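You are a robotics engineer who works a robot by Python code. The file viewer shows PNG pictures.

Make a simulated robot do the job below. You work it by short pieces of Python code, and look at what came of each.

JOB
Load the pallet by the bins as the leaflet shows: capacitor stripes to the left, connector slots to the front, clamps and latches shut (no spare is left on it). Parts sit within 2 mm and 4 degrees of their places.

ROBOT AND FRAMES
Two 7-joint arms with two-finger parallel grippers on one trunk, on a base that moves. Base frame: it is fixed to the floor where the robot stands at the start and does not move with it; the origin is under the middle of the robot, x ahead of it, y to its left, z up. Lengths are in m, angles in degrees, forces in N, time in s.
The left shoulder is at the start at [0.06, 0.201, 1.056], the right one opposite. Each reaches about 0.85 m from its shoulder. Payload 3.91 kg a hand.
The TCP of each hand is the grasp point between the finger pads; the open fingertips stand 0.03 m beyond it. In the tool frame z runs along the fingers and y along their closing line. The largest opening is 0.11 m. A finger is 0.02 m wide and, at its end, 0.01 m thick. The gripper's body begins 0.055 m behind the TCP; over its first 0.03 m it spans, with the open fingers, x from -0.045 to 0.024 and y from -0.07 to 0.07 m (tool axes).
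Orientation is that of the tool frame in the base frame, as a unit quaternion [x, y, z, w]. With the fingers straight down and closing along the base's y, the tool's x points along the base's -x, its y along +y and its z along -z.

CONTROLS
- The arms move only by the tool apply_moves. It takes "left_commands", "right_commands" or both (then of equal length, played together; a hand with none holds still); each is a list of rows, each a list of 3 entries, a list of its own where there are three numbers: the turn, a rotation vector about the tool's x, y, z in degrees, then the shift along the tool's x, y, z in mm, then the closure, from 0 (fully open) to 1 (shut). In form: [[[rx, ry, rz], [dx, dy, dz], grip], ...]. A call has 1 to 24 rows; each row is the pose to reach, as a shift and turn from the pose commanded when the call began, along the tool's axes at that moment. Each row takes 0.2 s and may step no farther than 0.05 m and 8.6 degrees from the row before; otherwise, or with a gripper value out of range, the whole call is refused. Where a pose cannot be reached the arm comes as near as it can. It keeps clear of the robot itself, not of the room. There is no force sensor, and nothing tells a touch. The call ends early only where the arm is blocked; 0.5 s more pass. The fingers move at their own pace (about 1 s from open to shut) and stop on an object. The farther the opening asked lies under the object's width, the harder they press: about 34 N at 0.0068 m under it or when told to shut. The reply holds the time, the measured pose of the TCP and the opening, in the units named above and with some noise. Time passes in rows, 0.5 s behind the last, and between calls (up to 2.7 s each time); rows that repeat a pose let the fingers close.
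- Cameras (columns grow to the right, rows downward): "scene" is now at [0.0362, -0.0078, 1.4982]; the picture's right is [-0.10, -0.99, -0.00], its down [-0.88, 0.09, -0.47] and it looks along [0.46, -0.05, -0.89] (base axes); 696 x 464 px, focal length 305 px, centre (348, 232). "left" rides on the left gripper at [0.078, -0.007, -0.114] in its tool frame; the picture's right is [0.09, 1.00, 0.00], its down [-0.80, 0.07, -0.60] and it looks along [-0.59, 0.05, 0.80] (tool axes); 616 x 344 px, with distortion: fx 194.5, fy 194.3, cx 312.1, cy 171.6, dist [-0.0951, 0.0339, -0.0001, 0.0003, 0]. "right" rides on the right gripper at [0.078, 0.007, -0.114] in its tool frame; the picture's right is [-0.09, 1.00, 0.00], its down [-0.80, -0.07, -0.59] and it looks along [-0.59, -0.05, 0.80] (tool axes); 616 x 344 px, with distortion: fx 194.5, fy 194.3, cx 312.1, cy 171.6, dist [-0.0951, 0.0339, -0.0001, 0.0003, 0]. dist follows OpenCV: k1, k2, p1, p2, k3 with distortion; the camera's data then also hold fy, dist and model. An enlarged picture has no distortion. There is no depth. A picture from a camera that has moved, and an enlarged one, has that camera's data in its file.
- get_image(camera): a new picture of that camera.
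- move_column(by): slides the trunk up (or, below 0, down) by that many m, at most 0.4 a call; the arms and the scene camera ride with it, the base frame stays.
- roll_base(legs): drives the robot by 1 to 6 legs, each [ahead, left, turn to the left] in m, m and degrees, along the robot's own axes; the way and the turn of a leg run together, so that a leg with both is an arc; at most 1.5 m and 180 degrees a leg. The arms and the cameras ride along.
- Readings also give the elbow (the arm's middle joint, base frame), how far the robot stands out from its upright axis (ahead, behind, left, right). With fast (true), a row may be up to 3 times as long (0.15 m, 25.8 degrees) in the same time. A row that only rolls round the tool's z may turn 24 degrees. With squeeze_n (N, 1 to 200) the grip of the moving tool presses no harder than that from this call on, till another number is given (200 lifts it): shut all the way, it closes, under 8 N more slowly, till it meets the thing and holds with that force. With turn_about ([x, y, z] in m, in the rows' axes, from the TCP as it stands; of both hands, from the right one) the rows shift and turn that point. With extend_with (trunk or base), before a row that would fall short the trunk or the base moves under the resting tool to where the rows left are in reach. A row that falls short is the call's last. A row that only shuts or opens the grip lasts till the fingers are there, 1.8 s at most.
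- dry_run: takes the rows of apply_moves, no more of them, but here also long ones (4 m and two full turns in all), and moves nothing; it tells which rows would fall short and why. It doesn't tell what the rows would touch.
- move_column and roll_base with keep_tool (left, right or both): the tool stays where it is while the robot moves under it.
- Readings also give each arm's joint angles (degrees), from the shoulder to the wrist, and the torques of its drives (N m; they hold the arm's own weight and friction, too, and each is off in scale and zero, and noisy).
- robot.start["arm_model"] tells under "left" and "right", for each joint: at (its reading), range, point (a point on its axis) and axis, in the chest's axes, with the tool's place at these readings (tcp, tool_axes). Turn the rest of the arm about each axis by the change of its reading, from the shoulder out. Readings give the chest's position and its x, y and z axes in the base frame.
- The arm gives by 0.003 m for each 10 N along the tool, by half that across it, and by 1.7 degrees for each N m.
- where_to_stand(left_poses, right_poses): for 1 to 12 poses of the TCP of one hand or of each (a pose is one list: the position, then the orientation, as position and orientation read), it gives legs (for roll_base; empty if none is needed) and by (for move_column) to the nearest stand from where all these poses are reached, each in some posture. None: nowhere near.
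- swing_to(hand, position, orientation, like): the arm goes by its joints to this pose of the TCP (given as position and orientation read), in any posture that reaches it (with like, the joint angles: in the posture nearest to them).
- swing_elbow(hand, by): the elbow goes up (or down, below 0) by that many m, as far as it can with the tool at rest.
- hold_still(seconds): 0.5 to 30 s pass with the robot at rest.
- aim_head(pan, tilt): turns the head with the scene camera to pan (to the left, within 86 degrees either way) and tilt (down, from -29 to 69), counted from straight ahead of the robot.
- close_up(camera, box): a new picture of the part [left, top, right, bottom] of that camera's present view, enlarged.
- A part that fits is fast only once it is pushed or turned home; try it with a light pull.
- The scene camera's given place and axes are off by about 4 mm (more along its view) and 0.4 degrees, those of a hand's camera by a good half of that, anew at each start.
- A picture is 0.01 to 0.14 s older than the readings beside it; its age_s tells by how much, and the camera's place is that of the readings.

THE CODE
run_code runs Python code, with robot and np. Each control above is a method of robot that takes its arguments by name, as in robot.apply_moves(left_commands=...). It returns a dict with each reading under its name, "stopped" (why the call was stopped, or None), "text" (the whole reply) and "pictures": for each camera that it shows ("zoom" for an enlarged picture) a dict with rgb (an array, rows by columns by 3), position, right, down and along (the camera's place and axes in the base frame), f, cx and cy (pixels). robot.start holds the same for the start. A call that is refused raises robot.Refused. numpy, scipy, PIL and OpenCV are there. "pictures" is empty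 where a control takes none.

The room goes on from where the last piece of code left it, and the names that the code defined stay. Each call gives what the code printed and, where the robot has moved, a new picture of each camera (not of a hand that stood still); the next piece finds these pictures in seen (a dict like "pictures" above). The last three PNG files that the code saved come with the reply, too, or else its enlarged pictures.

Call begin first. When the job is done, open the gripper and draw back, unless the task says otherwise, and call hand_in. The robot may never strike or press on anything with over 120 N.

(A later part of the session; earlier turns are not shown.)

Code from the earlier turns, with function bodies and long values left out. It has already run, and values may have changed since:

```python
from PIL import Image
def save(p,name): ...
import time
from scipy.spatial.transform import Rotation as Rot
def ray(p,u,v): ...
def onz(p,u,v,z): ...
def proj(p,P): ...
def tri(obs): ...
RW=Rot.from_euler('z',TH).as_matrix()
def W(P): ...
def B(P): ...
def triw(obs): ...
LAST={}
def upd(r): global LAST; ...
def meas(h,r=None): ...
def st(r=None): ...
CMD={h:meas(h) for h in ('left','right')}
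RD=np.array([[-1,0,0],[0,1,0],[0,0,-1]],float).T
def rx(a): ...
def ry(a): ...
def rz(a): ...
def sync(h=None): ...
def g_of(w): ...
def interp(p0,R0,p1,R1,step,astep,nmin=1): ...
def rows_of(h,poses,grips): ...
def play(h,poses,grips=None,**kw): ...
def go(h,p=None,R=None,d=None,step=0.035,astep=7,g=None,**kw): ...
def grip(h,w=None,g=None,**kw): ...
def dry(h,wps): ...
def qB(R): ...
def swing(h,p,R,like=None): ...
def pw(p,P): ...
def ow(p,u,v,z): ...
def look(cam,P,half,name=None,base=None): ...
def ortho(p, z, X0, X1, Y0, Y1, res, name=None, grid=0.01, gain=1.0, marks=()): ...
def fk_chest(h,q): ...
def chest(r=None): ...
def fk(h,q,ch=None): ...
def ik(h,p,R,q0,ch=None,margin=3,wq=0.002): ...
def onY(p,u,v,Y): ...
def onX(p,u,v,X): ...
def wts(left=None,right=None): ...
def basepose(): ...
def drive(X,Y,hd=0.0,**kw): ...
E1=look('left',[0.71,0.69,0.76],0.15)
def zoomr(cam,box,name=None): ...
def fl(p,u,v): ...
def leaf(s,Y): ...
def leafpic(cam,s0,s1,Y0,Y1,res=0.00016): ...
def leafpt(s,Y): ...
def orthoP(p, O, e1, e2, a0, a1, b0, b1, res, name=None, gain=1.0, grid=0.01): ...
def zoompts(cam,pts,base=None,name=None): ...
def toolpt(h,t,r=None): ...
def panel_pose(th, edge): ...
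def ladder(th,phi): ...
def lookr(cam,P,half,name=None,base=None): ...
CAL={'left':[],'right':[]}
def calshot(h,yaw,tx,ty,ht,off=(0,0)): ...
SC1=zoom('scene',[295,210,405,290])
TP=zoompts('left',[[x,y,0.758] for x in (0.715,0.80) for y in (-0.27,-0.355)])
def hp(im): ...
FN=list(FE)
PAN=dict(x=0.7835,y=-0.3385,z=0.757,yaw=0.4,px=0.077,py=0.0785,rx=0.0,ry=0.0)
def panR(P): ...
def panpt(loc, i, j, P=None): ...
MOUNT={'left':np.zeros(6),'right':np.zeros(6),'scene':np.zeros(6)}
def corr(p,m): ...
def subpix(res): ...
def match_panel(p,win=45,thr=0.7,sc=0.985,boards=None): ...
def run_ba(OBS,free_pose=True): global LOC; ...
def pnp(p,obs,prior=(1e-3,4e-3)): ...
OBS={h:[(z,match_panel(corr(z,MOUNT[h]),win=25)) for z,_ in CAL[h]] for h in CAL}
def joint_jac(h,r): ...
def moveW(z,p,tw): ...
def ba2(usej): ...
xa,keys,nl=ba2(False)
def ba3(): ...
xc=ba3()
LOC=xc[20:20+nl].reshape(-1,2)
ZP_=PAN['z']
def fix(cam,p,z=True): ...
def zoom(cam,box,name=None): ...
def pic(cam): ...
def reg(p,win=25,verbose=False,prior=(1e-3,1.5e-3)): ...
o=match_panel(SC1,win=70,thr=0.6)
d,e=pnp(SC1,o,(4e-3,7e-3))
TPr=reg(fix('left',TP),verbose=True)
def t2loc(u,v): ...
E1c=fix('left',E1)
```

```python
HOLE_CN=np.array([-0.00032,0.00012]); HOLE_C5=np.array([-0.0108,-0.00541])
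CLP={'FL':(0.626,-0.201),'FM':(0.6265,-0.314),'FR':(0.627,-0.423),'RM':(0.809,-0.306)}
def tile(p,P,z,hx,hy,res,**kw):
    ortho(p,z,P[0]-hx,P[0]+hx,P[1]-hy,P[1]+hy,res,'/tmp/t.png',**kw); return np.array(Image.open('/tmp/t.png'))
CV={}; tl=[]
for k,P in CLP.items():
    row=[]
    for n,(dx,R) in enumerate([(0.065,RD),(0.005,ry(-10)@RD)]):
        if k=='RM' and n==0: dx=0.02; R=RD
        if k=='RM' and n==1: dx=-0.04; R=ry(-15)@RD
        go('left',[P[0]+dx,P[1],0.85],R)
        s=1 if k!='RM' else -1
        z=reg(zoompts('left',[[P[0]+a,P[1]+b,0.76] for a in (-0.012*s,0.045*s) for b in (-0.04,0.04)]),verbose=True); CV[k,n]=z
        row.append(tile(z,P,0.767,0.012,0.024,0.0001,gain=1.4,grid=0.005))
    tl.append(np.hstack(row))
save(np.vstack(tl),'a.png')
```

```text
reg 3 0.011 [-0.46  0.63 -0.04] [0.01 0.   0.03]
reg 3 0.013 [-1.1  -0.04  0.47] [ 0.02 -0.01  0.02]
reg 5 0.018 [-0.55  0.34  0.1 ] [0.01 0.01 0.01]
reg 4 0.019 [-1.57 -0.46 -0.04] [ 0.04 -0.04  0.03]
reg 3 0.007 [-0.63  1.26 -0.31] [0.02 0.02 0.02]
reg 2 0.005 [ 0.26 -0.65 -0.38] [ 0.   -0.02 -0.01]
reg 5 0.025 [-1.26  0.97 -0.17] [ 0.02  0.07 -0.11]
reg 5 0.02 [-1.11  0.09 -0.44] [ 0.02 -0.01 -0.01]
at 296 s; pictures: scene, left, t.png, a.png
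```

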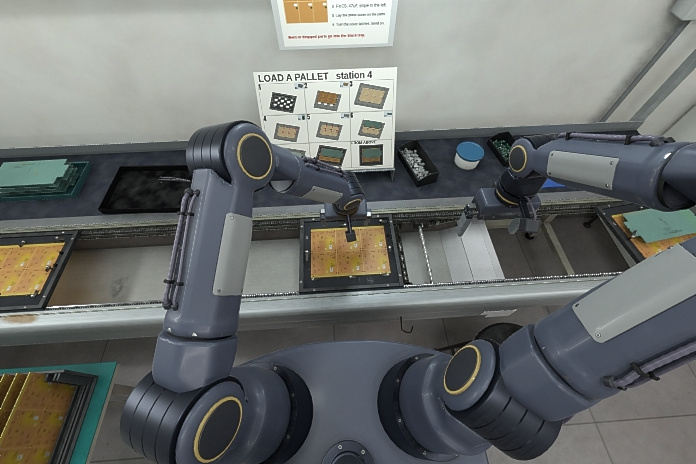

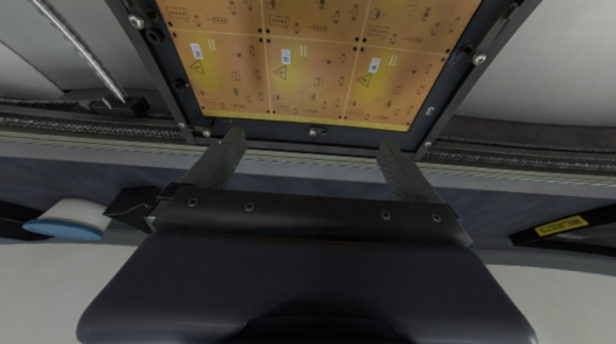

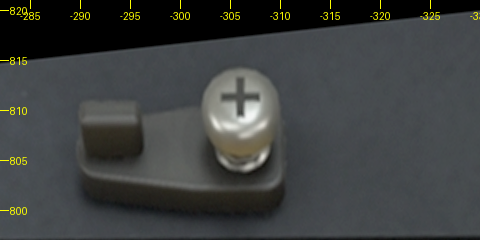

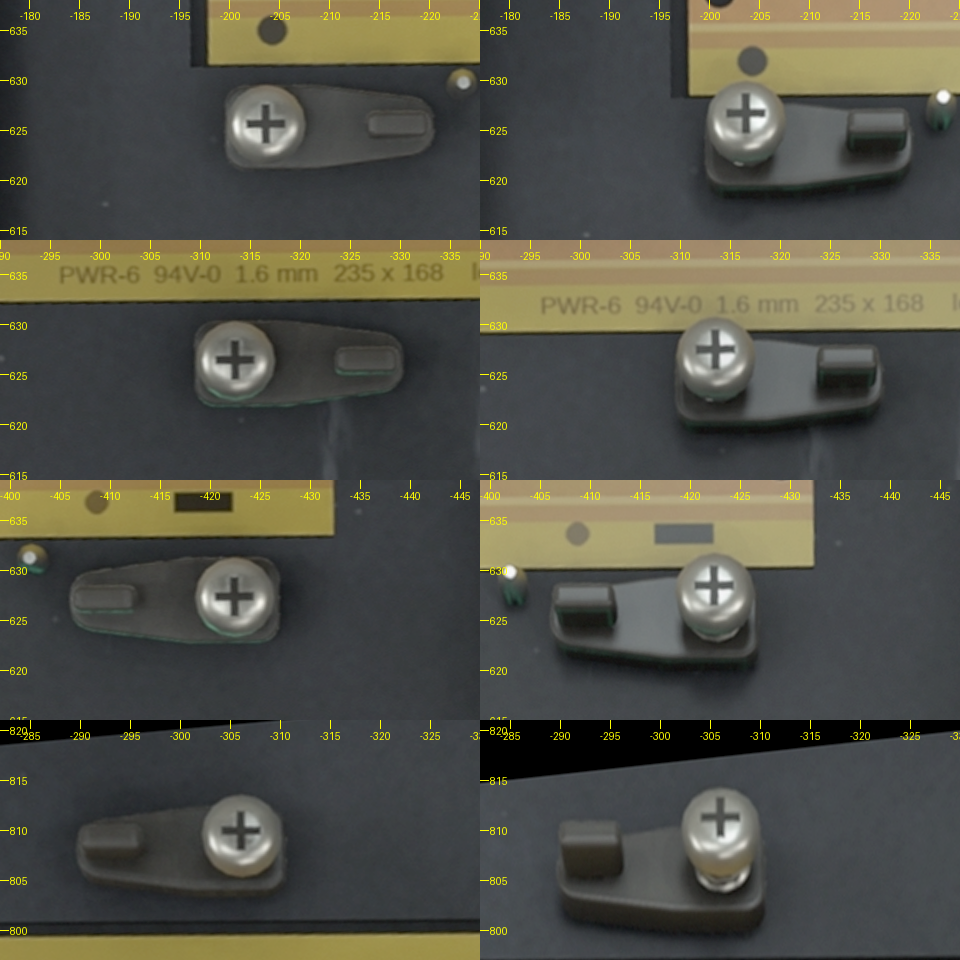

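```python
def tuv(p,P,z,hx,hy,res,u,v): return (p,*pw(p,[P[0]+hx-v*res,P[1]+hy-u*res,z]))
PIV={}
for k,a,b,ta,tb in [('FL',(266,123),(265,113),(397,123),(397,118)),('FM',(235,119),(235,109),(365,120),(367,114)),('FR',(235,116),(234,106),(105,117),(103,112)),('RM',(241,110),(240,97),(110,117),(110,109))]:
    X,e=triw([tuv(CV[k,0],CLP[k],0.767,0.012,0.024,1e-4,*a),tuv(CV[k,1],CLP[k],0.767,0.012,0.024,1e-4,*b)])
    T,e2=triw([tuv(CV[k,0],CLP[k],0.767,0.012,0.024,1e-4,*ta),tuv(CV[k,1],CLP[k],0.767,0.012,0.024,1e-4,*tb)])
    PIV[k]=X; print(k,X,e,T,e2,np.degrees(np.arctan2(*(T-X)[1::-1])))
go('left',[0.64,-0.02,1.02],RD)
drive(0.32,0.10)
tl=[]
for P in [(0.620,0.800),(0.620,0.690),(0.621,0.581),(0.804,0.698)]:
    go('left',[P[0]+0.06 if P[0]<0.7 else 0.80,P[1]-0.01,0.87],RD)
    z=look('left',[P[0],P[1],0.767],0.025); tl.append(tile(z,P,0.7685,0.022,0.02,0.0001,gain=1.4,grid=0.005))
save(np.vstack([np.hstack(tl[:2]),np.hstack(tl[2:])]),'a.png'); st()
```

```text
FL [ 0.6256 -0.2036  0.7692] [0.0, 0.0] [ 0.6256 -0.2166  0.7681] [0.0, 0.0] -89.70618115953728
FM [ 0.6265 -0.3136  0.7693] [0.0, 0.0] [ 0.6264 -0.3266  0.7684] [0.0001, 0.0001] -90.20590009757659
FR [ 0.6273 -0.4225  0.7692] [0.0, 0.0] [ 0.6272 -0.4095  0.7681] [0.0001, 0.0001] 90.20020044290396
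RM [ 0.8093 -0.3061  0.7693] [0.0, 0.0] [ 0.8089 -0.2932  0.7684] [0.0, 0.0] 91.93424157378153
base [ 0.3214  0.0987 -0.2   ] None
left p [0.7992 0.6868 0.8706] x [-1.     0.002 -0.   ] y [ 0.002  1.    -0.002] z [ 0.    -0.002 -1.   ] w 0.1101 q [48.1, 55.1, 11.2, 57.4, -28.5, 57.2, -29.4] elb [0.57 0.56 1.25]
right p [ 0.7207 -0.2391  1.0221] x [-1.    -0.006  0.002] y [-0.006  1.     0.002] z [-0.002  0.002 -1.   ] w 0.1101 q [32.6, 18.4, 20.0, 109.6, -32.9, 52.8, 5.9] elb [ 0.47 -0.27  1.42]
base [0.3214 0.0985] -0.2 chest z 1.1349 out [0.53, 0.287, 0.66, 0.432] stopped None t 309.4
at 309 s; pictures: scene, right, left, t.png, a.png
```

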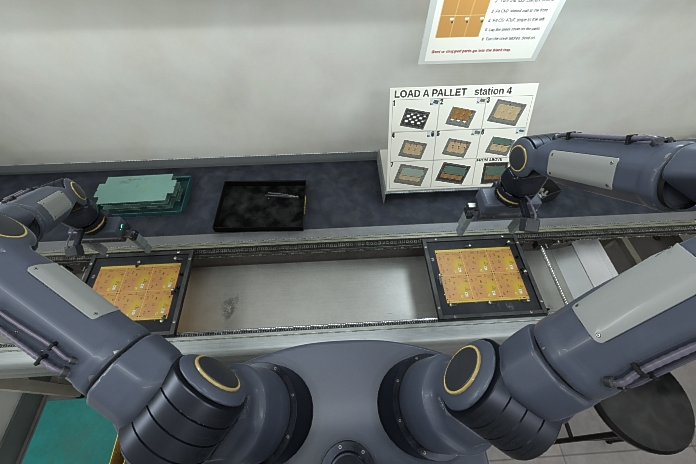

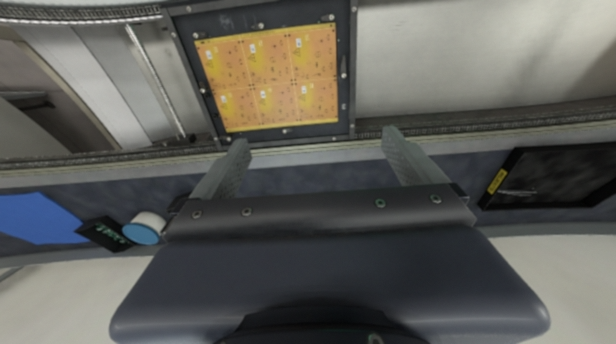

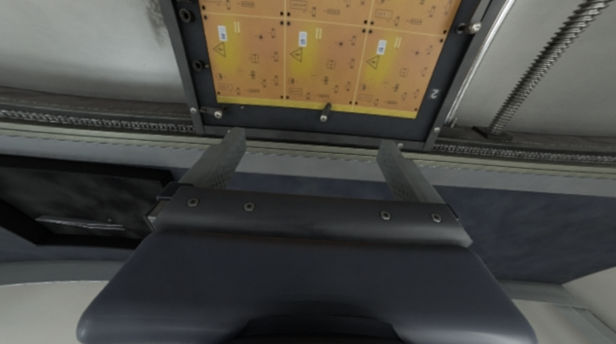

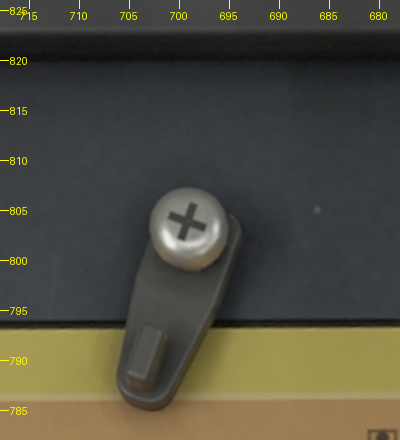

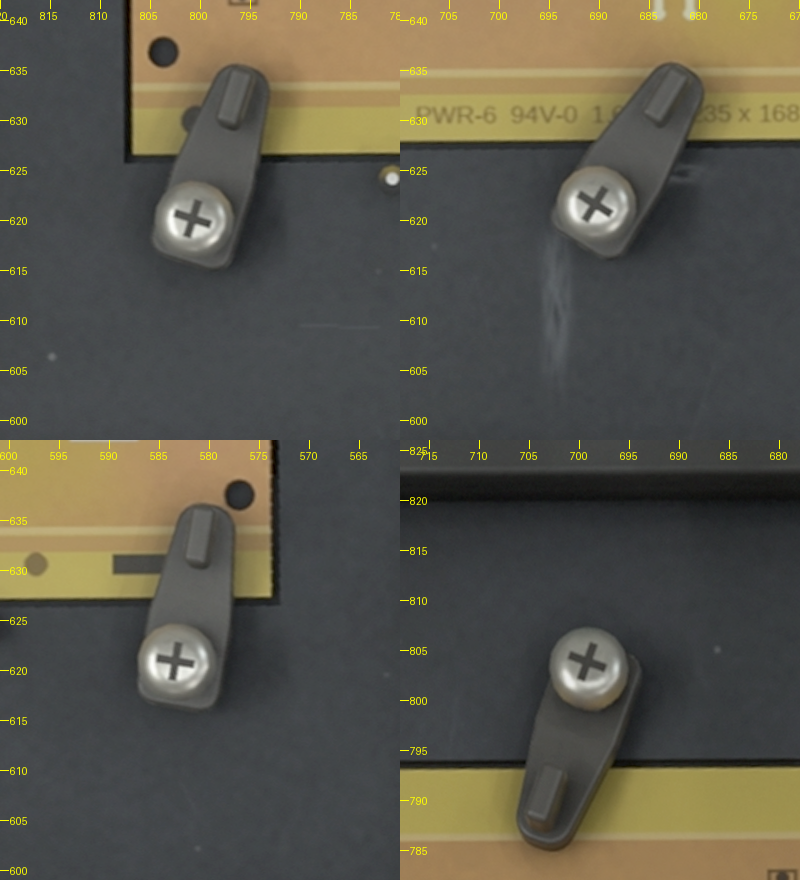

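```python
go('left',[0.74,0.40,1.02],RD)
go('right',[0.70,-0.25,1.05],RD)
drive(0.25,-0.29); st()
CAMT={}
for h,c,rr,dd,aa in [('left',None,None,None,None),('right',None,None,None,None)]:
    Ms=[]
    for z,r in CAL[h]:
        p,R=meas(h,r); q=corr(z,MOUNT[h]); A=RW.T@np.array([q['right'],q['down'],q['along']]).T
        Ms.append(np.r_[R.T@(W(q['position'])-p),Rot.from_matrix(R.T@A).as_quat(canonical=True)])
    Ms=np.array(Ms); CAMT[h]=(Ms[:,:3].mean(0),Rot.from_quat(Ms[:,3:]).mean().as_matrix()); print(h,CAMT[h],Ms.std(0))
def tcp_of(p,h=None):
    h=h or p['cam']; A=RW.T@np.array([p['right'],p['down'],p['along']]).T; R=A@CAMT[h][1].T
    return W(p['position'])-R@CAMT[h][0],R
def truepose(h,P=None,half=0.04,verbose=False):
    p=pic(h)
    if P is None: P=CMD[h][0].copy(); P[2]=ZP_
    z=reg(look(h,P,half,base=p),verbose=verbose); return tcp_of(z)+(z,)
def clamp_pose(k,ang,yaw,ztip,r=0.003):
    a=np.radians(ang); return np.array([PIV[k][0]+r*np.cos(a),PIV[k][1]+r*np.sin(a),ztip+0.03]),rz(yaw)@RD
p,R=clamp_pose('FL',-90,-90,0.80); go('left',p+[0,0,0.05],R); grip('left',0.014)
p,R=clamp_pose('FL',-90,-90,0.776); go('left',p,R,step=0.015)
pt,Rt,z=truepose('left',[0.66,-0.215,ZP_],0.04,True); print(pt-p,np.degrees(Rot.from_matrix(Rt@R.T).as_rotvec()))
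lookr('left',toolpt('left',[0,0,0.03]),0.02,'a.png')
```

```text
base [ 0.251  -0.2916 -0.6   ] None
left p [0.6711 0.0063 1.0198] x [-1.     0.011 -0.004] y [0.011 1.    0.001] z [ 0.004  0.001 -1.   ] w 0.1101 q [20.3, 21.1, 12.2, 108.4, -31.3, 51.9, 10.8] elb [0.43 0.05 1.42]
right p [ 0.6261 -0.6429  1.0508] x [-1.     0.009  0.   ] y [0.009 1.    0.   ] z [ 0.  0. -1.] w 0.1101 q [34.8, 11.9, 20.4, 111.1, -28.8, 55.9, 1.2] elb [ 0.36 -0.64  1.43]
base [ 0.251  -0.2916] -0.6 chest z 1.1356 out [0.466, 0.287, 0.416, 0.42] stopped None t 316.2
left (array([ 0.0762, -0.0071, -0.1129]), array([[ 0.0877, -0.8013, -0.5917],
       [ 0.9961,  0.0734,  0.0483],
       [ 0.0048, -0.5937,  0.8047]])) [0.0008 0.0012 0.0006 0.0005 0.0008 0.0005 0.0004]
right (array([ 0.077 ,  0.0045, -0.1145]), array([[-0.0915, -0.7988, -0.5946],
       [ 0.9958, -0.0742, -0.0535],
       [-0.0014, -0.597 ,  0.8022]])) [0.0008 0.001  0.0007 0.0005 0.0006 0.0006 0.0006]
reg 11 0.019 [ 0.48  0.71 -0.02] [ 0.02  0.07 -0.1 ]
[-0.0004 -0.0009 -0.001 ] [-0.0553  0.1976  0.01  ]
at 322 s; pictures: scene, right, left, a.png
```

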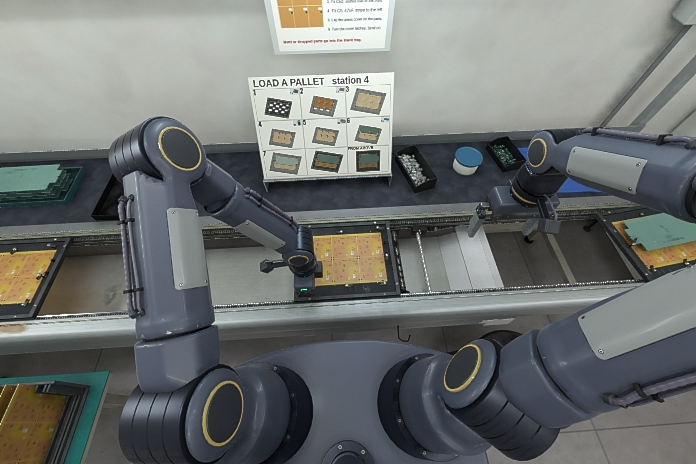

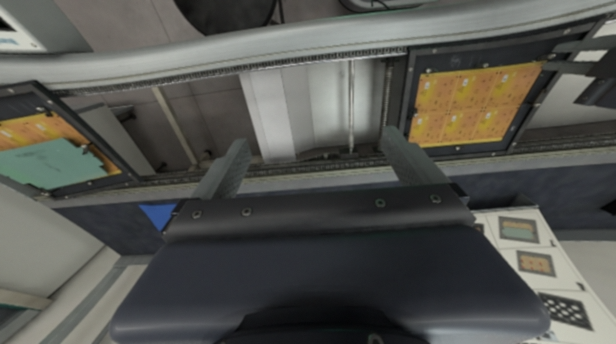

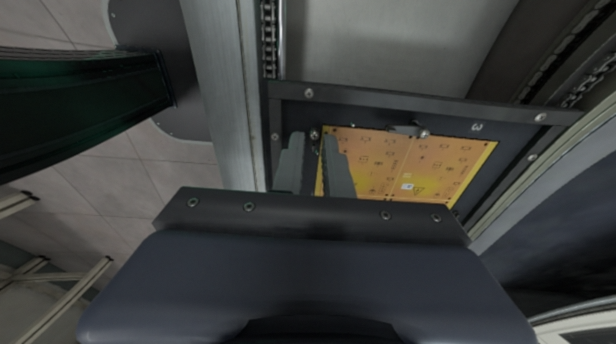

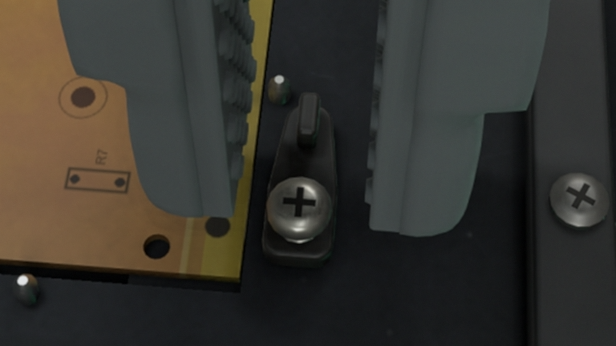

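```python
A=[];Bq=[];Cz=[]
for i in range(5):
    r=upd(robot.hold_still(seconds=0.5)); A.append(meas('left')[0])
    g=robot.get_image(camera='left'); p=g['pictures']['left']
    Am=RW.T@np.array([p['right'],p['down'],p['along']]).T; Rn=Am@np.array([[0.0886,-0.8015,-0.5914],[0.996,0.0713,0.0527],[0.0,-0.5938,0.8046]]).T
    Bq.append(W(p['position'])-Rn@np.array([0.078,-0.007,-0.114]))
    Cz.append(truepose('left',[0.66,-0.215,ZP_],0.04)[0])
print(np.array(A)*1000,np.array(Bq)*1000,np.array(Cz)*1000,sep='\n'); print(g.keys(), g['text'])
print(np.array([np.r_[meas('left',r)[1].T@(W(z['position'])-meas('left',r)[0])] for z,r in CAL['left']])*1000)
```

```text
[[ 624.2779 -206.5577  803.3   ]
 [ 624.2382 -206.466   803.4   ]
 [ 624.2382 -206.466   803.4   ]
 [ 624.2382 -206.466   803.4   ]
 [ 624.2382 -206.466   803.4   ]]
[[ 624.6257 -208.7381  805.0137]
 [ 624.6389 -208.7324  805.1137]
 [ 624.6262 -208.7379  805.1137]
 [ 624.6257 -208.7381  805.1137]
 [ 624.6262 -208.7379  805.1137]]
[[ 625.1746 -207.5917  804.6539]
 [ 625.1576 -207.5644  804.7647]
 [ 625.1521 -207.5633  804.7573]
 [ 625.1309 -207.5689  804.7405]
 [ 625.1475 -207.5669  804.747 ]]
dict_keys(['stopped', 'text', 'taken', 'pictures']) taken
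[[  76.973    -8.9146 -114.6824]
 [  77.1146   -8.4994 -113.827 ]
 [  77.2459   -6.8142 -114.1422]
 [  76.2977   -8.572  -115.1339]
 [  78.6646   -7.5339 -114.3745]
 [  77.6415   -6.1717 -114.4775]
 [  77.7006   -6.6164 -113.6   ]
 [  77.2931   -6.3729 -114.2711]
 [  78.3821   -4.7225 -115.0742]
 [  76.853    -5.799  -115.0225]
 [  77.8188   -5.0629 -114.9336]
 [  77.6874   -8.037  -113.2062]
 [  78.5      -6.8182 -113.6   ]
 [  79.0136   -5.9859 -114.3375]
 [  76.6276   -5.9183 -115.49  ]]
at 324 s; pictures: scene, 526_zoom.png, 530_zoom.png, 534_zoom.png
```

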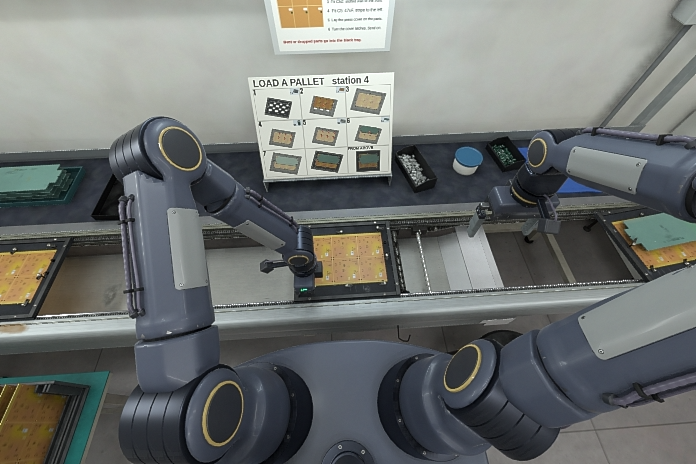

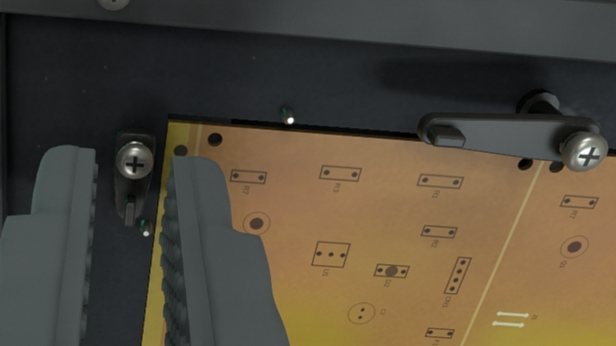

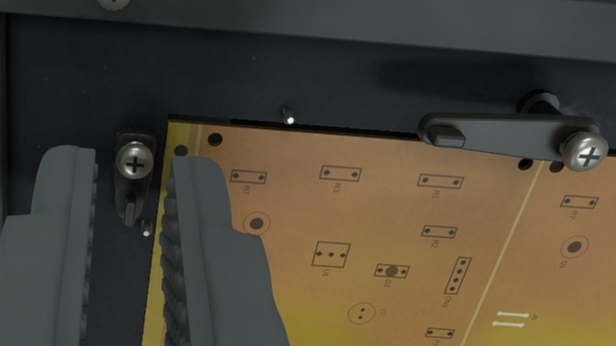

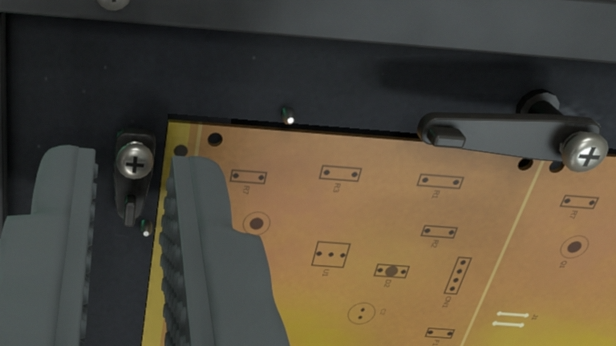

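```python
LOG=[]
OFF={'left':np.zeros(3),'right':np.zeros(3)}   # true = CMD + OFF
def update_off(h,P=None,half=0.04):
    pt,Rt,z=truepose(h,P,half); OFF[h]=pt-CMD[h][0]
    LOG.append((h,CMD[h][0].copy(),meas(h)[0],pt)); return pt,Rt,z
def got(h,p,R=None,**kw): return go(h,np.array(p)-OFF[h],R,**kw)
VP={'FL':[0.66,-0.225,ZP_],'FM':[0.66,-0.32,ZP_],'FR':[0.66,-0.40,ZP_],'RM':[0.775,-0.305,ZP_]}
update_off('left',VP['FL']); print(OFF)
p,R=clamp_pose('FL',-90,-90,0.7622); got('left',p,R,step=0.004)
pt,Rt,z=update_off('left',VP['FL']); print(pt-p,OFF)
print(grip('left',0.004,squeeze_n=15))
lookr('left',toolpt('left',[0,0,0.03]),0.02,'a.png')
def turn_clamp(k,a0,a1,y0,ztip,h='left',r=0.003):
    n=int(np.ceil(abs(a1-a0)/5)); ps=[]
    for s in np.linspace(0,1,n+1)[1:]:
        p,R=clamp_pose(k,a0+(a1-a0)*s,y0+(a1-a0)*s,ztip,r); ps.append((p-OFF[h],R))
    play(h,ps)
turn_clamp('FL',-90,-60,-90,0.7622); st()
lookr('left',toolpt('left',[0,0,0.03]),0.02,'b.png')
```

```text
{'left': array([-0.0004, -0.0009, -0.0013]), 'right': array([0., 0., 0.])}
[0.0005 0.0008 0.0003] {'left': array([ 0.0001, -0.0001, -0.001 ]), 'right': array([0., 0., 0.])}
0.0084
left p [ 0.6282 -0.2057  0.7924] x [-0.503  0.864  0.   ] y [ 0.864  0.503 -0.003] z [-0.003 -0.001 -1.   ] w 0.0085 q [-5.9, 64.7, 5.1, 112.8, -78.1, 24.9, 26.4] elb [ 0.62 -0.08  1.28]
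right p [ 0.6263 -0.6431  1.0507] x [-1.     0.009  0.   ] y [0.009 1.    0.   ] z [ 0.  0. -1.] w 0.1101 q [34.8, 11.9, 20.4, 111.2, -28.8, 55.8, 1.2] elb [ 0.36 -0.64  1.43]
base [ 0.251  -0.2915] -0.6 chest z 1.1359 out [0.436, 0.287, 0.287, 0.42] stopped None t 328.1
at 328 s; pictures: scene, left, a.png, b.png
```

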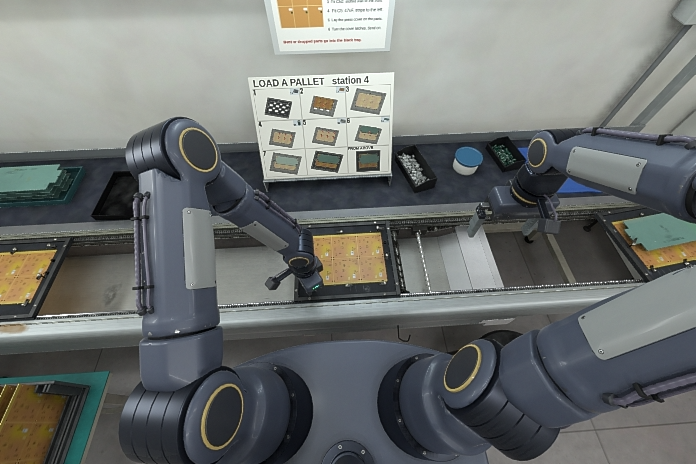

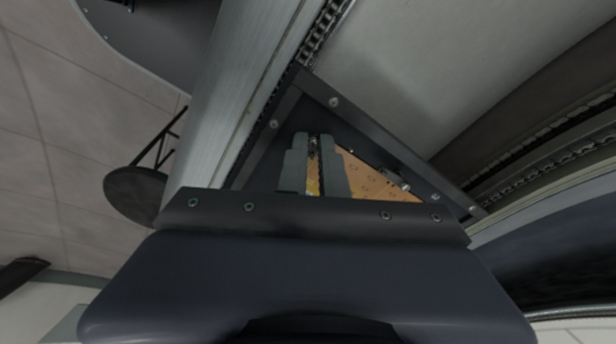

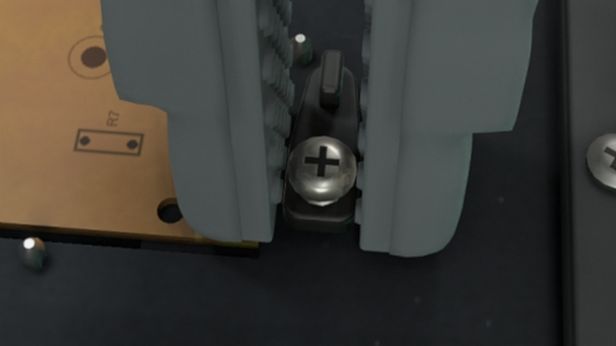

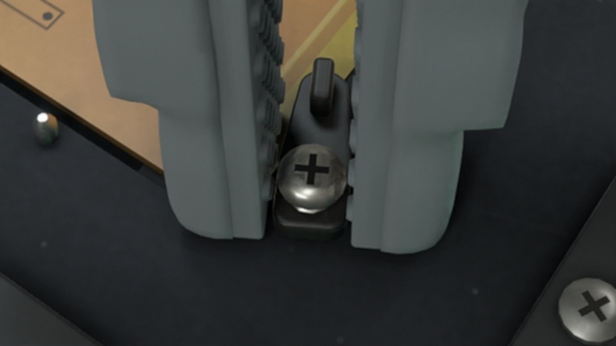

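```python
turn_clamp('FL',-60,-18.5,-60,0.7622)
lookr('left',toolpt('left',[0,0,0.03]),0.02,'a.png')
grip('left',0.014); go('left',d=[0,0,0.03],step=0.01)
def do_clamp(k,a0,a1,y0):
    p,R=clamp_pose(k,a0,y0,0.80); got('left',p,R)
    p,R=clamp_pose(k,a0,y0,0.776); got('left',p,R,step=0.012)
    update_off('left',VP[k]); got('left',p,R); update_off('left',VP[k])
    p,R=clamp_pose(k,a0,y0,0.7622); got('left',p,R,step=0.004)
    pt,Rt,z=update_off('left',VP[k]); print(k,'err',pt-p)
    w=grip('left',0.004,squeeze_n=15); print('w',w)
    if not 0.0075<w<0.0095: raise RuntimeError('grip')
    turn_clamp(k,a0,a1,y0,0.7622)
    z=lookr('left',toolpt('left',[0,0,0.03]),0.02)
    grip('left',0.014); go('left',d=[0,0,0.03],step=0.01); return z
z=do_clamp('FM',-90,-32.5,-90); save(z['rgb'][::-1,::-1],'b.png')
```

```text
FM err [-0.0011 -0.0001  0.0002]
w 0.0084
at 344 s; pictures: scene, left, a.png, b.png
```

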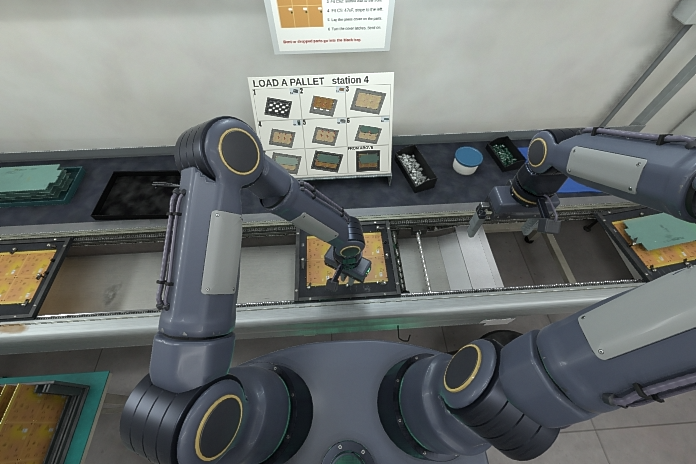

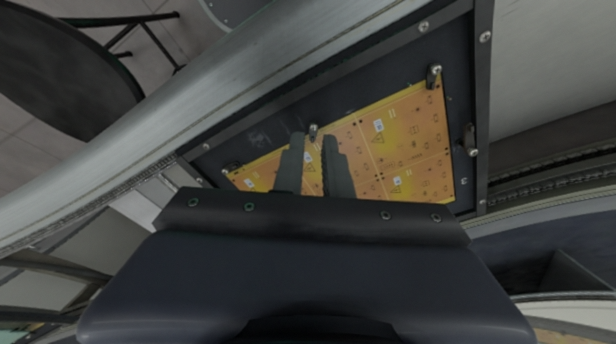

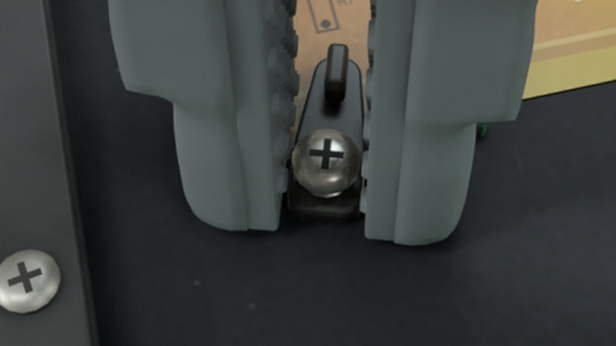

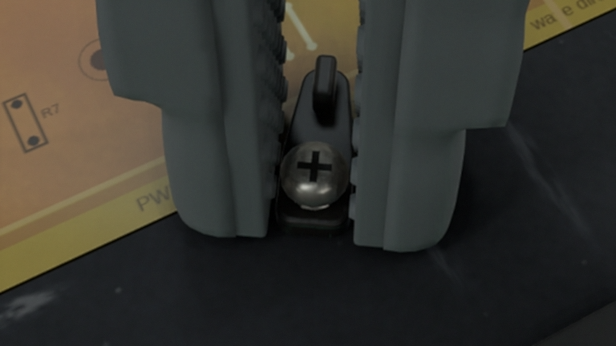

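```python
print(dry('left',[clamp_pose('FR',90,0,0.81),clamp_pose('FR',90,90,0.80),clamp_pose('FR',90,90,0.762),clamp_pose('FR',-10,-10,0.762)]))
p,R=clamp_pose('FR',90,20,0.81); got('left',p,R)
z=do_clamp('FR',90.3,-10,90.3); save(z['rgb'][::-1,::-1],'a.png')
p,R=clamp_pose('RM',92,-40,0.82); got('left',p,R)
print(dry('left',[clamp_pose('RM',92,-88,0.80),clamp_pose('RM',92,-88,0.762),clamp_pose('RM',162,-18,0.762)]))
z=do_clamp('RM',91,162.5,-89); save(z['rgb'][::-1,::-1],'b.png')
go('left',[0.72,-0.31,0.93],RD); grip('left',0.11)
z=reg(look('left',[0.717,-0.313,ZP_],0.125),verbose=True)
ortho(z,0.768,0.60,0.83,-0.46,-0.17,0.0003,'c.png',grid=0.02,gain=1.3)
print(np.array([np.r_[l[3]-l[1],l[3]-l[2]] for l in LOG])*1000)
```

```text
every row is in reach
FR err [-0.0007 -0.0011  0.0002]
w 0.0089
every row is in reach
RM err [-0.0006  0.0006 -0.0002]
w 0.0083
reg 69 0.03 [0.11 1.2  2.09] [ 0.03 -0.06  0.11]
[[-0.4302 -0.9449 -1.2588  0.8969 -1.0841  1.3412]
 [ 0.0787 -0.1451 -0.9599 -1.1555  0.0199 -0.4011]
 [ 1.5808  1.3676 -1.4014  0.5679  0.1909  0.9586]
 [ 1.3963  1.3249 -1.0837  1.5948 -0.0812 -0.1824]
 [ 0.3407  1.1868 -0.9251  0.0266  0.1754 -0.2414]
 [ 0.5529  1.1658 -0.5707  0.3122  1.1666 -0.3456]
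 [ 0.6335  1.2986 -0.6831 -0.3973  1.3972  0.5876]
 [-0.0548  0.1716 -0.4671 -1.3894  0.1497 -0.484 ]
 [ 1.701  -0.0561 -1.0003  0.7394  0.4027 -0.8332]
 [ 1.002   0.2001 -1.3266  0.1749  1.0509 -0.4263]
 [ 0.4045  0.8133 -1.4777 -0.2594  0.6313 -0.9511]]
at 373 s; pictures: scene, left, a.png, b.png, c.png
```

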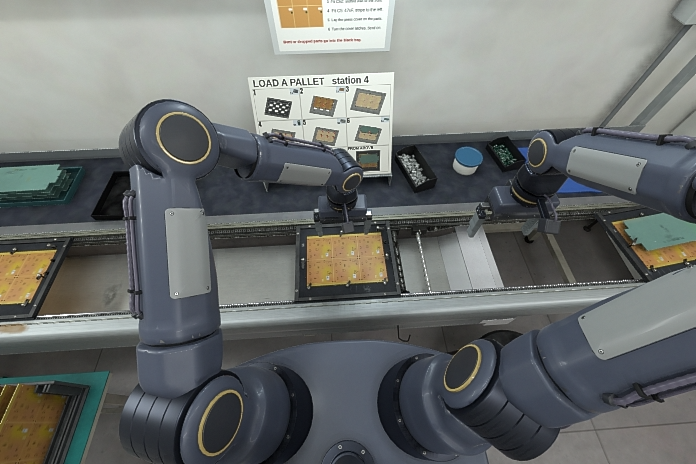

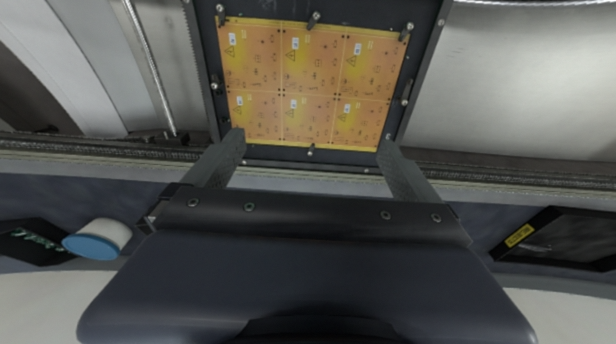

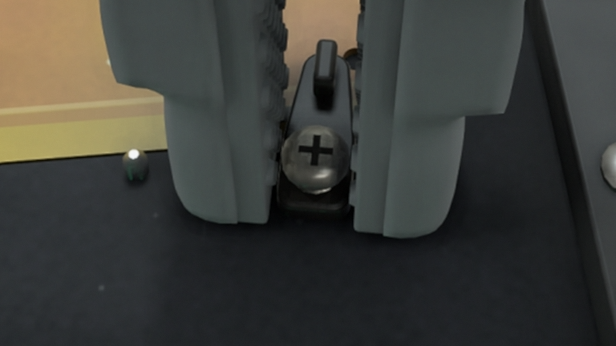

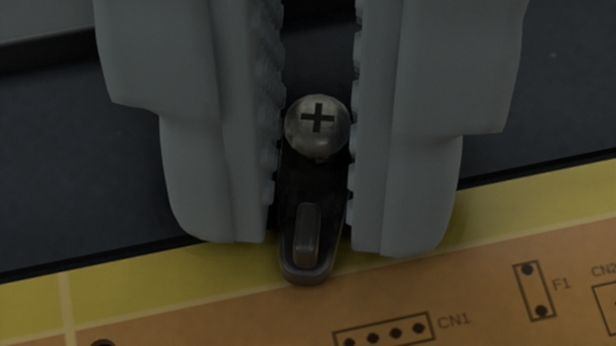

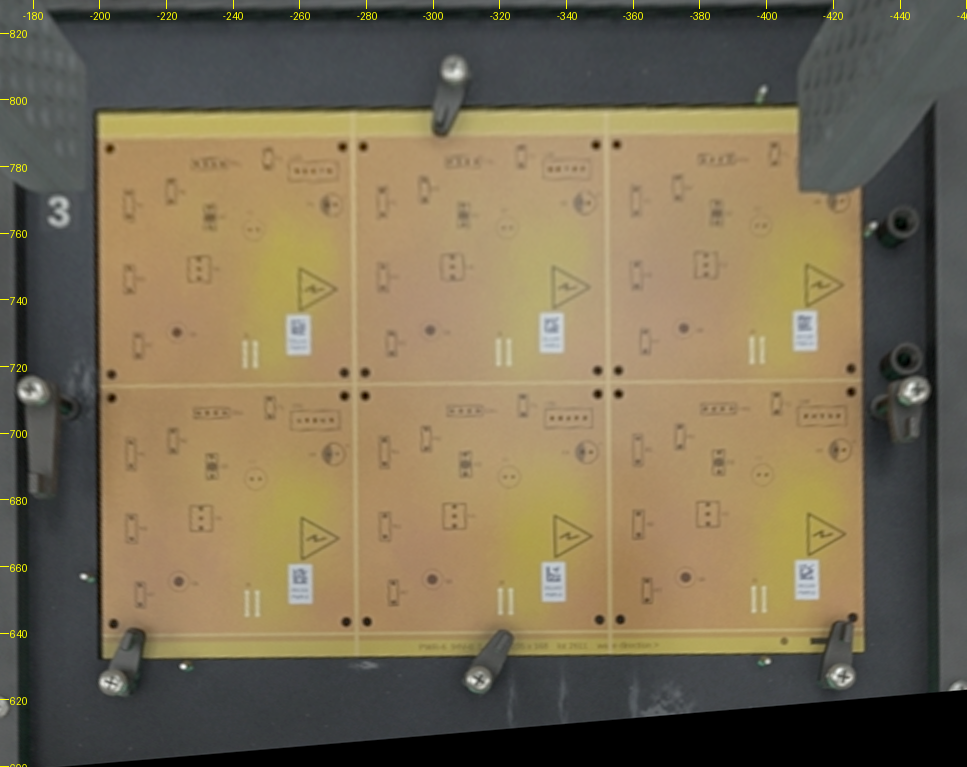

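```python
grip('left',0.0063)
H=panpt(HOLE_C5,1,0); print(H)
got('left',[H[0],H[1],0.81],RD); got('left',[H[0],H[1],0.80],RD)
VPn=H+np.array([-0.012,0,0])
def tp():
    return truepose('left',VPn,0.032,False)[:2]
p0,R0=tp(); c0=CMD['left'][0].copy(); t0=time.time()
for d in [(0,0,0),(0.2,0,0),(0.2,0,0),(0.2,0,0),(-0.2,0,0),(-0.2,0,0),(-0.2,0,0),(0,0.2,0),(0,0.2,0),(0,0.2,0),(0,-0.2,0),(0,-0.2,0),(0,-0.2,0),(0,0,-0.5),(0,0,-0.5),(0,0,-0.5),(0,0,-0.5),(0,0,-2),(0,0,2),(0,0,2)]:
    go('left',d=np.array(d)/1000); p,R=tp()
    print(((CMD['left'][0]-c0)*1000).round(2),((p+R@[0,0,0.035]-p0-R0@[0,0,0.035])*1000).round(2),np.degrees(Rot.from_matrix(R@R0.T).as_rotvec()).round(2),((meas('left')[0]-c0)*1000).round(1))
print(time.time()-t0)
save(np.zeros((8,8,3),np.uint8),'a.png')
```

```text
[ 0.696  -0.3468  0.7598]
[0. 0. 0.] [-0.21  0.29  0.54] [-0.23 -0.01  0.1 ] [-0.7  0.5 -1.3]
[0.2 0.  0. ] [-0.21  0.27  0.5 ] [-0.23 -0.01  0.11] [-0.7  0.5 -1.3]
[0.4 0.  0. ] [0.59 0.46 0.53] [-0.15 -0.01 -0.02] [-0.3  0.6 -1.6]
[0.6 0.  0. ] [0.63 0.41 0.59] [-0.16 -0.   -0.01] [-0.3  0.6 -1.6]
[0.4 0.  0. ] [ 0.51 -0.19  0.88] [-0.18 -0.04 -0.02] [ 0.8 -1.2 -1.6]
[0.2 0.  0. ] [ 0.46 -0.36  0.88] [-0.18 -0.03 -0.02] [ 0.8 -1.3 -1.7]
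[0. 0. 0.] [ 0.35 -0.28  0.89] [-0.17 -0.02 -0.02] [ 0.6 -1.2 -1.6]
[0.  0.2 0. ] [ 0.27 -0.06  1.1 ] [-0.18 -0.03 -0.03] [ 0.5 -1.  -1.4]
[0.  0.4 0. ] [ 0.3  -0.08  1.16] [-0.18 -0.03 -0.03] [ 0.6 -1.1 -1.4]
[0.  0.6 0. ] [ 0.33 -0.08  1.16] [-0.18 -0.03 -0.02] [ 0.6 -1.1 -1.4]
[0.  0.4 0. ] [ 0.32 -0.08  1.15] [-0.18 -0.03 -0.02] [ 0.6 -1.1 -1.4]
[0.  0.2 0. ] [ 0.31 -0.07  1.15] [-0.18 -0.03 -0.02] [ 0.6 -1.1 -1.4]
[0. 0. 0.] [ 0.32 -0.09  1.15] [-0.18 -0.03 -0.03] [ 0.6 -1.1 -1.4]
[ 0.   0.  -0.5] [0.2  0.09 0.46] [-0.19 -0.04 -0.03] [ 0.5 -0.9 -2.1]
[ 0.  0. -1.] [0.16 0.19 0.39] [-0.18 -0.03 -0.02] [ 0.5 -0.3 -0.4]
[ 0.   0.  -1.5] [ 0.11  0.31 -0.19] [-0.17 -0.05 -0.02] [ 0.4  0.8 -2.9]
[ 0.  0. -2.] [ 0.03  0.45 -0.39] [-0.16 -0.04 -0.01] [ 0.3  0.9 -3. ]
[ 0.  0. -4.] [-0.12  0.06 -2.52] [-0.15 -0.05  0.14] [-0.3 -0.9 -4.4]
reg: too few marks 0
[ 0.  0. -2.] [ 1.61 -2.85 -1.03] [-0.22 -0.04  0.1 ] [ 1.2 -0.1 -3.7]
[0. 0. 0.] [ 0.29 -0.49  0.96] [-0.18 -0.05 -0.04] [ 1.9 -2.5 -1.3]
44.14287042617798
at 391 s; pictures: scene, left, a.png
```

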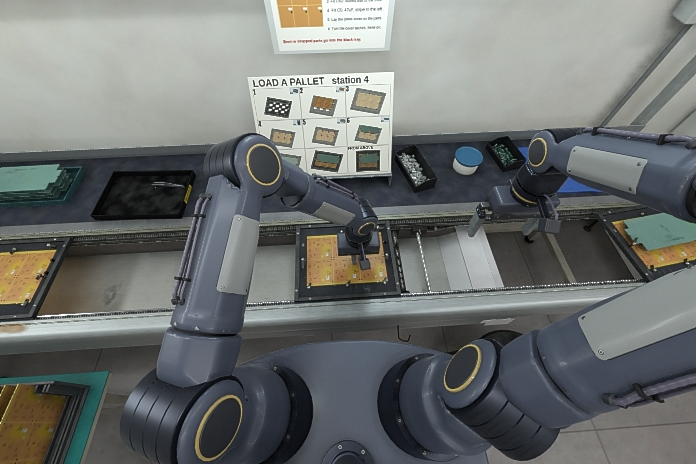

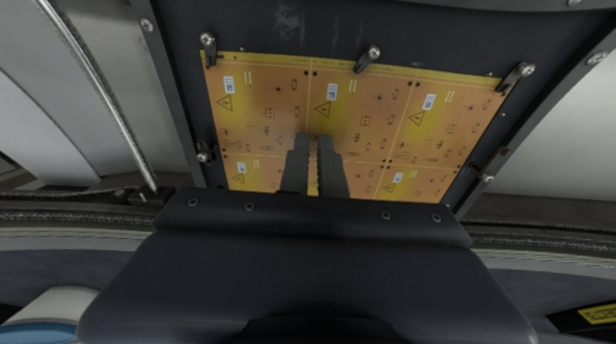

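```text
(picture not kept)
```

```python
def with_pose(p,h,pos,R):
    q=dict(p); A=RW@R@CAMT[h][1]; q['position']=B(pos+R@CAMT[h][0]); q['right'],q['down'],q['along']=A.T; return q
def regs(p,verbose=False):
    h=p['cam']
    if h!='scene':
        pt,Rt=tcp_of(p); pc=CMD[h][0]+OFF[h]
        if np.linalg.norm(pt-pc)<0.006: p=with_pose(p,h,0.5*pt+0.5*pc,Rt)
    o=match_panel(p,win=30)
    if len(o)<3: o=match_panel(p,win=60)
    if len(o)<2: print('reg: too few marks',len(o)); p['reg']=0; return p
    d,e=pnp(p,o,(1e-3,1.5e-3)); q=corr(p,d); q['reg']=len(o)
    if verbose or e>0.06: print('reg',len(o),round(e,3),(W(q['position']-p['position'])*1000).round(2),np.degrees(d[3:]).round(2))
    return q
def truepose(h,P=None,half=0.04,verbose=False):
    p=pic(h)
    if P is None: P=CMD[h][0].copy(); P[2]=ZP_
    z=regs(look(h,P,half,base=p),verbose=verbose); return tcp_of(z)+(z,)
def hop(h,p,R=None,up=0.004):
    R=CMD[h][1] if R is None else R; p=np.array(p,float); u=np.array([0,0,up])
    return play(h,[(CMD[h][0]+u,R),(p+u,R),(p+u,R),(p+u*0.66,R),(p+u*0.33,R),(p,R),(p,R)])
def rep():
    p,R=tp(); print(((CMD['left'][0]-c0)*1000).round(2),((p+R@[0,0,0.035]-p0-R0@[0,0,0.035])*1000).round(2),np.degrees(Rot.from_matrix(R@R0.T).as_rotvec()).round(2),LAST['chest position'][2])
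for d in [(0,0),(0,0),(0,0),(0.2,0),(0.4,0),(0.4,0.2),(0.4,0.4),(0,0)]:
    hop('left',c0+np.r_[d,0]/1000); rep()
for by in (-0.001,-0.001,-0.002,0.004):
    upd(robot.move_column(by=by)); CMD['left'][0][2]+=by; CMD['right'][0][2]+=by; rep()
save(np.zeros((8,8,3),np.uint8),'a.png')
```

```text
[0. 0. 0.] [0.32 0.19 0.88] [-0.18 -0.04 -0.03] 1.1334
[0. 0. 0.] [-0.68 -0.2   1.  ] [-0.18 -0.03 -0.04] 1.1334
[0. 0. 0.] [ 0.01 -0.4   1.67] [-0.2  -0.03 -0.03] 1.1334
[0.2 0.  0. ] [ 0.26 -0.53  1.15] [-0.19 -0.03 -0.03] 1.1334
[0.4 0.  0. ] [0.78 0.53 0.95] [-0.17  0.02 -0.02] 1.1335
[0.4 0.2 0. ] [1.14 0.68 1.39] [-0.17  0.01 -0.04] 1.1335
[0.4 0.4 0. ] [0.39 0.86 0.85] [-0.17  0.03 -0.05] 1.1335
[0. 0. 0.] [0.9  0.07 0.83] [-0.18  0.03 -0.03] 1.1335
[ 0.  0. -1.] [0.78 0.3  0.2 ] [-0.19 -0.02 -0.04] 1.1335
[ 0.  0. -2.] [ 0.77 -0.21 -1.21] [-0.2  -0.08 -0.04] 1.1335
[ 0.  0. -4.] [ 0.47  0.43 -2.89] [-0.16 -0.02 -0.04] 1.1301
[0. 0. 0.] [ 0.19 -0.19  0.68] [-0.13  0.01 -0.01] 1.135
at 406 s; pictures: scene, a.png
```

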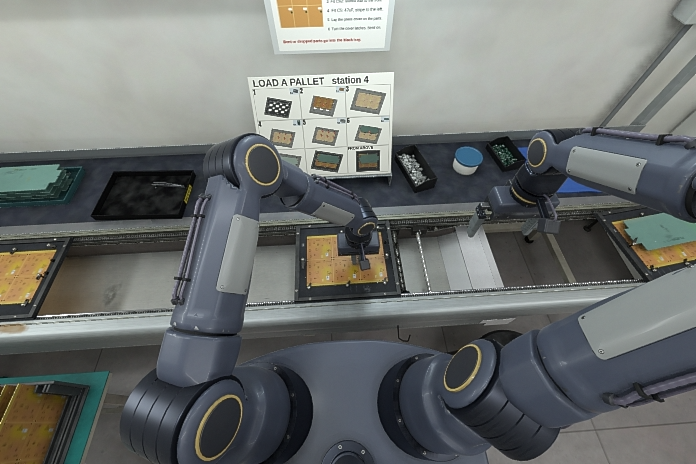

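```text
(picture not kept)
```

```python
def park_left():
    b=basepose(); go('left',[b[0]+0.36,b[1]+0.33,1.08],RD)
go('left',d=[0,0,0.12]); park_left()
go('right',[0.62,-0.62,1.08],RD)
drive(0.52,-0.385); upd(robot.aim_head(pan=-35,tilt=52))
go('right',[0.98,-0.82,0.98],RD); grip('right',0.06)
BINC=np.array([1.085,-0.915,0.772])
KV=[]
for p,R in [([1.05,-0.90,0.875],RD),([1.085,-0.86,0.875],rz(60)@RD),([1.085,-0.91,0.875],rz(90)@RD)]:
    print(dry('right',[(p,R)]))
    go('right',p,R); upd(robot.hold_still(seconds=0.5)); KV.append(look('right',BINC,0.06))
st()
tl=[tile(z,BINC,0.772,0.085,0.06,0.0003,gain=1.4) for z in KV]
save(np.hstack(tl),'a.png')
```

```text
base [ 0.5152 -0.3909 -0.2   ] None
every row is in reach
every row is in reach
every row is in reach
left p [ 0.8733 -0.0537  1.0773] x [-1.    -0.004  0.002] y [-0.004  1.     0.002] z [-0.002  0.002 -1.   ] w 0.007 q [30.8, 5.9, 18.0, 113.3, -25.1, 59.1, 0.2] elb [ 0.61 -0.05  1.44]
right p [ 1.0862 -0.9082  0.8763] x [-0.005 -1.    -0.001] y [-1.     0.005  0.004] z [-0.004  0.001 -1.   ] w 0.0604 q [41.1, 65.9, 27.7, 42.8, -46.0, 69.0, -105.8] elb [ 0.8  -0.82  1.2 ]
base [ 0.5151 -0.3909] -0.2 chest z 1.1347 out [0.63, 0.287, 0.399, 0.623] stopped None t 425.2
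at 425 s; pictures: scene, right, left, t.png, a.png
```

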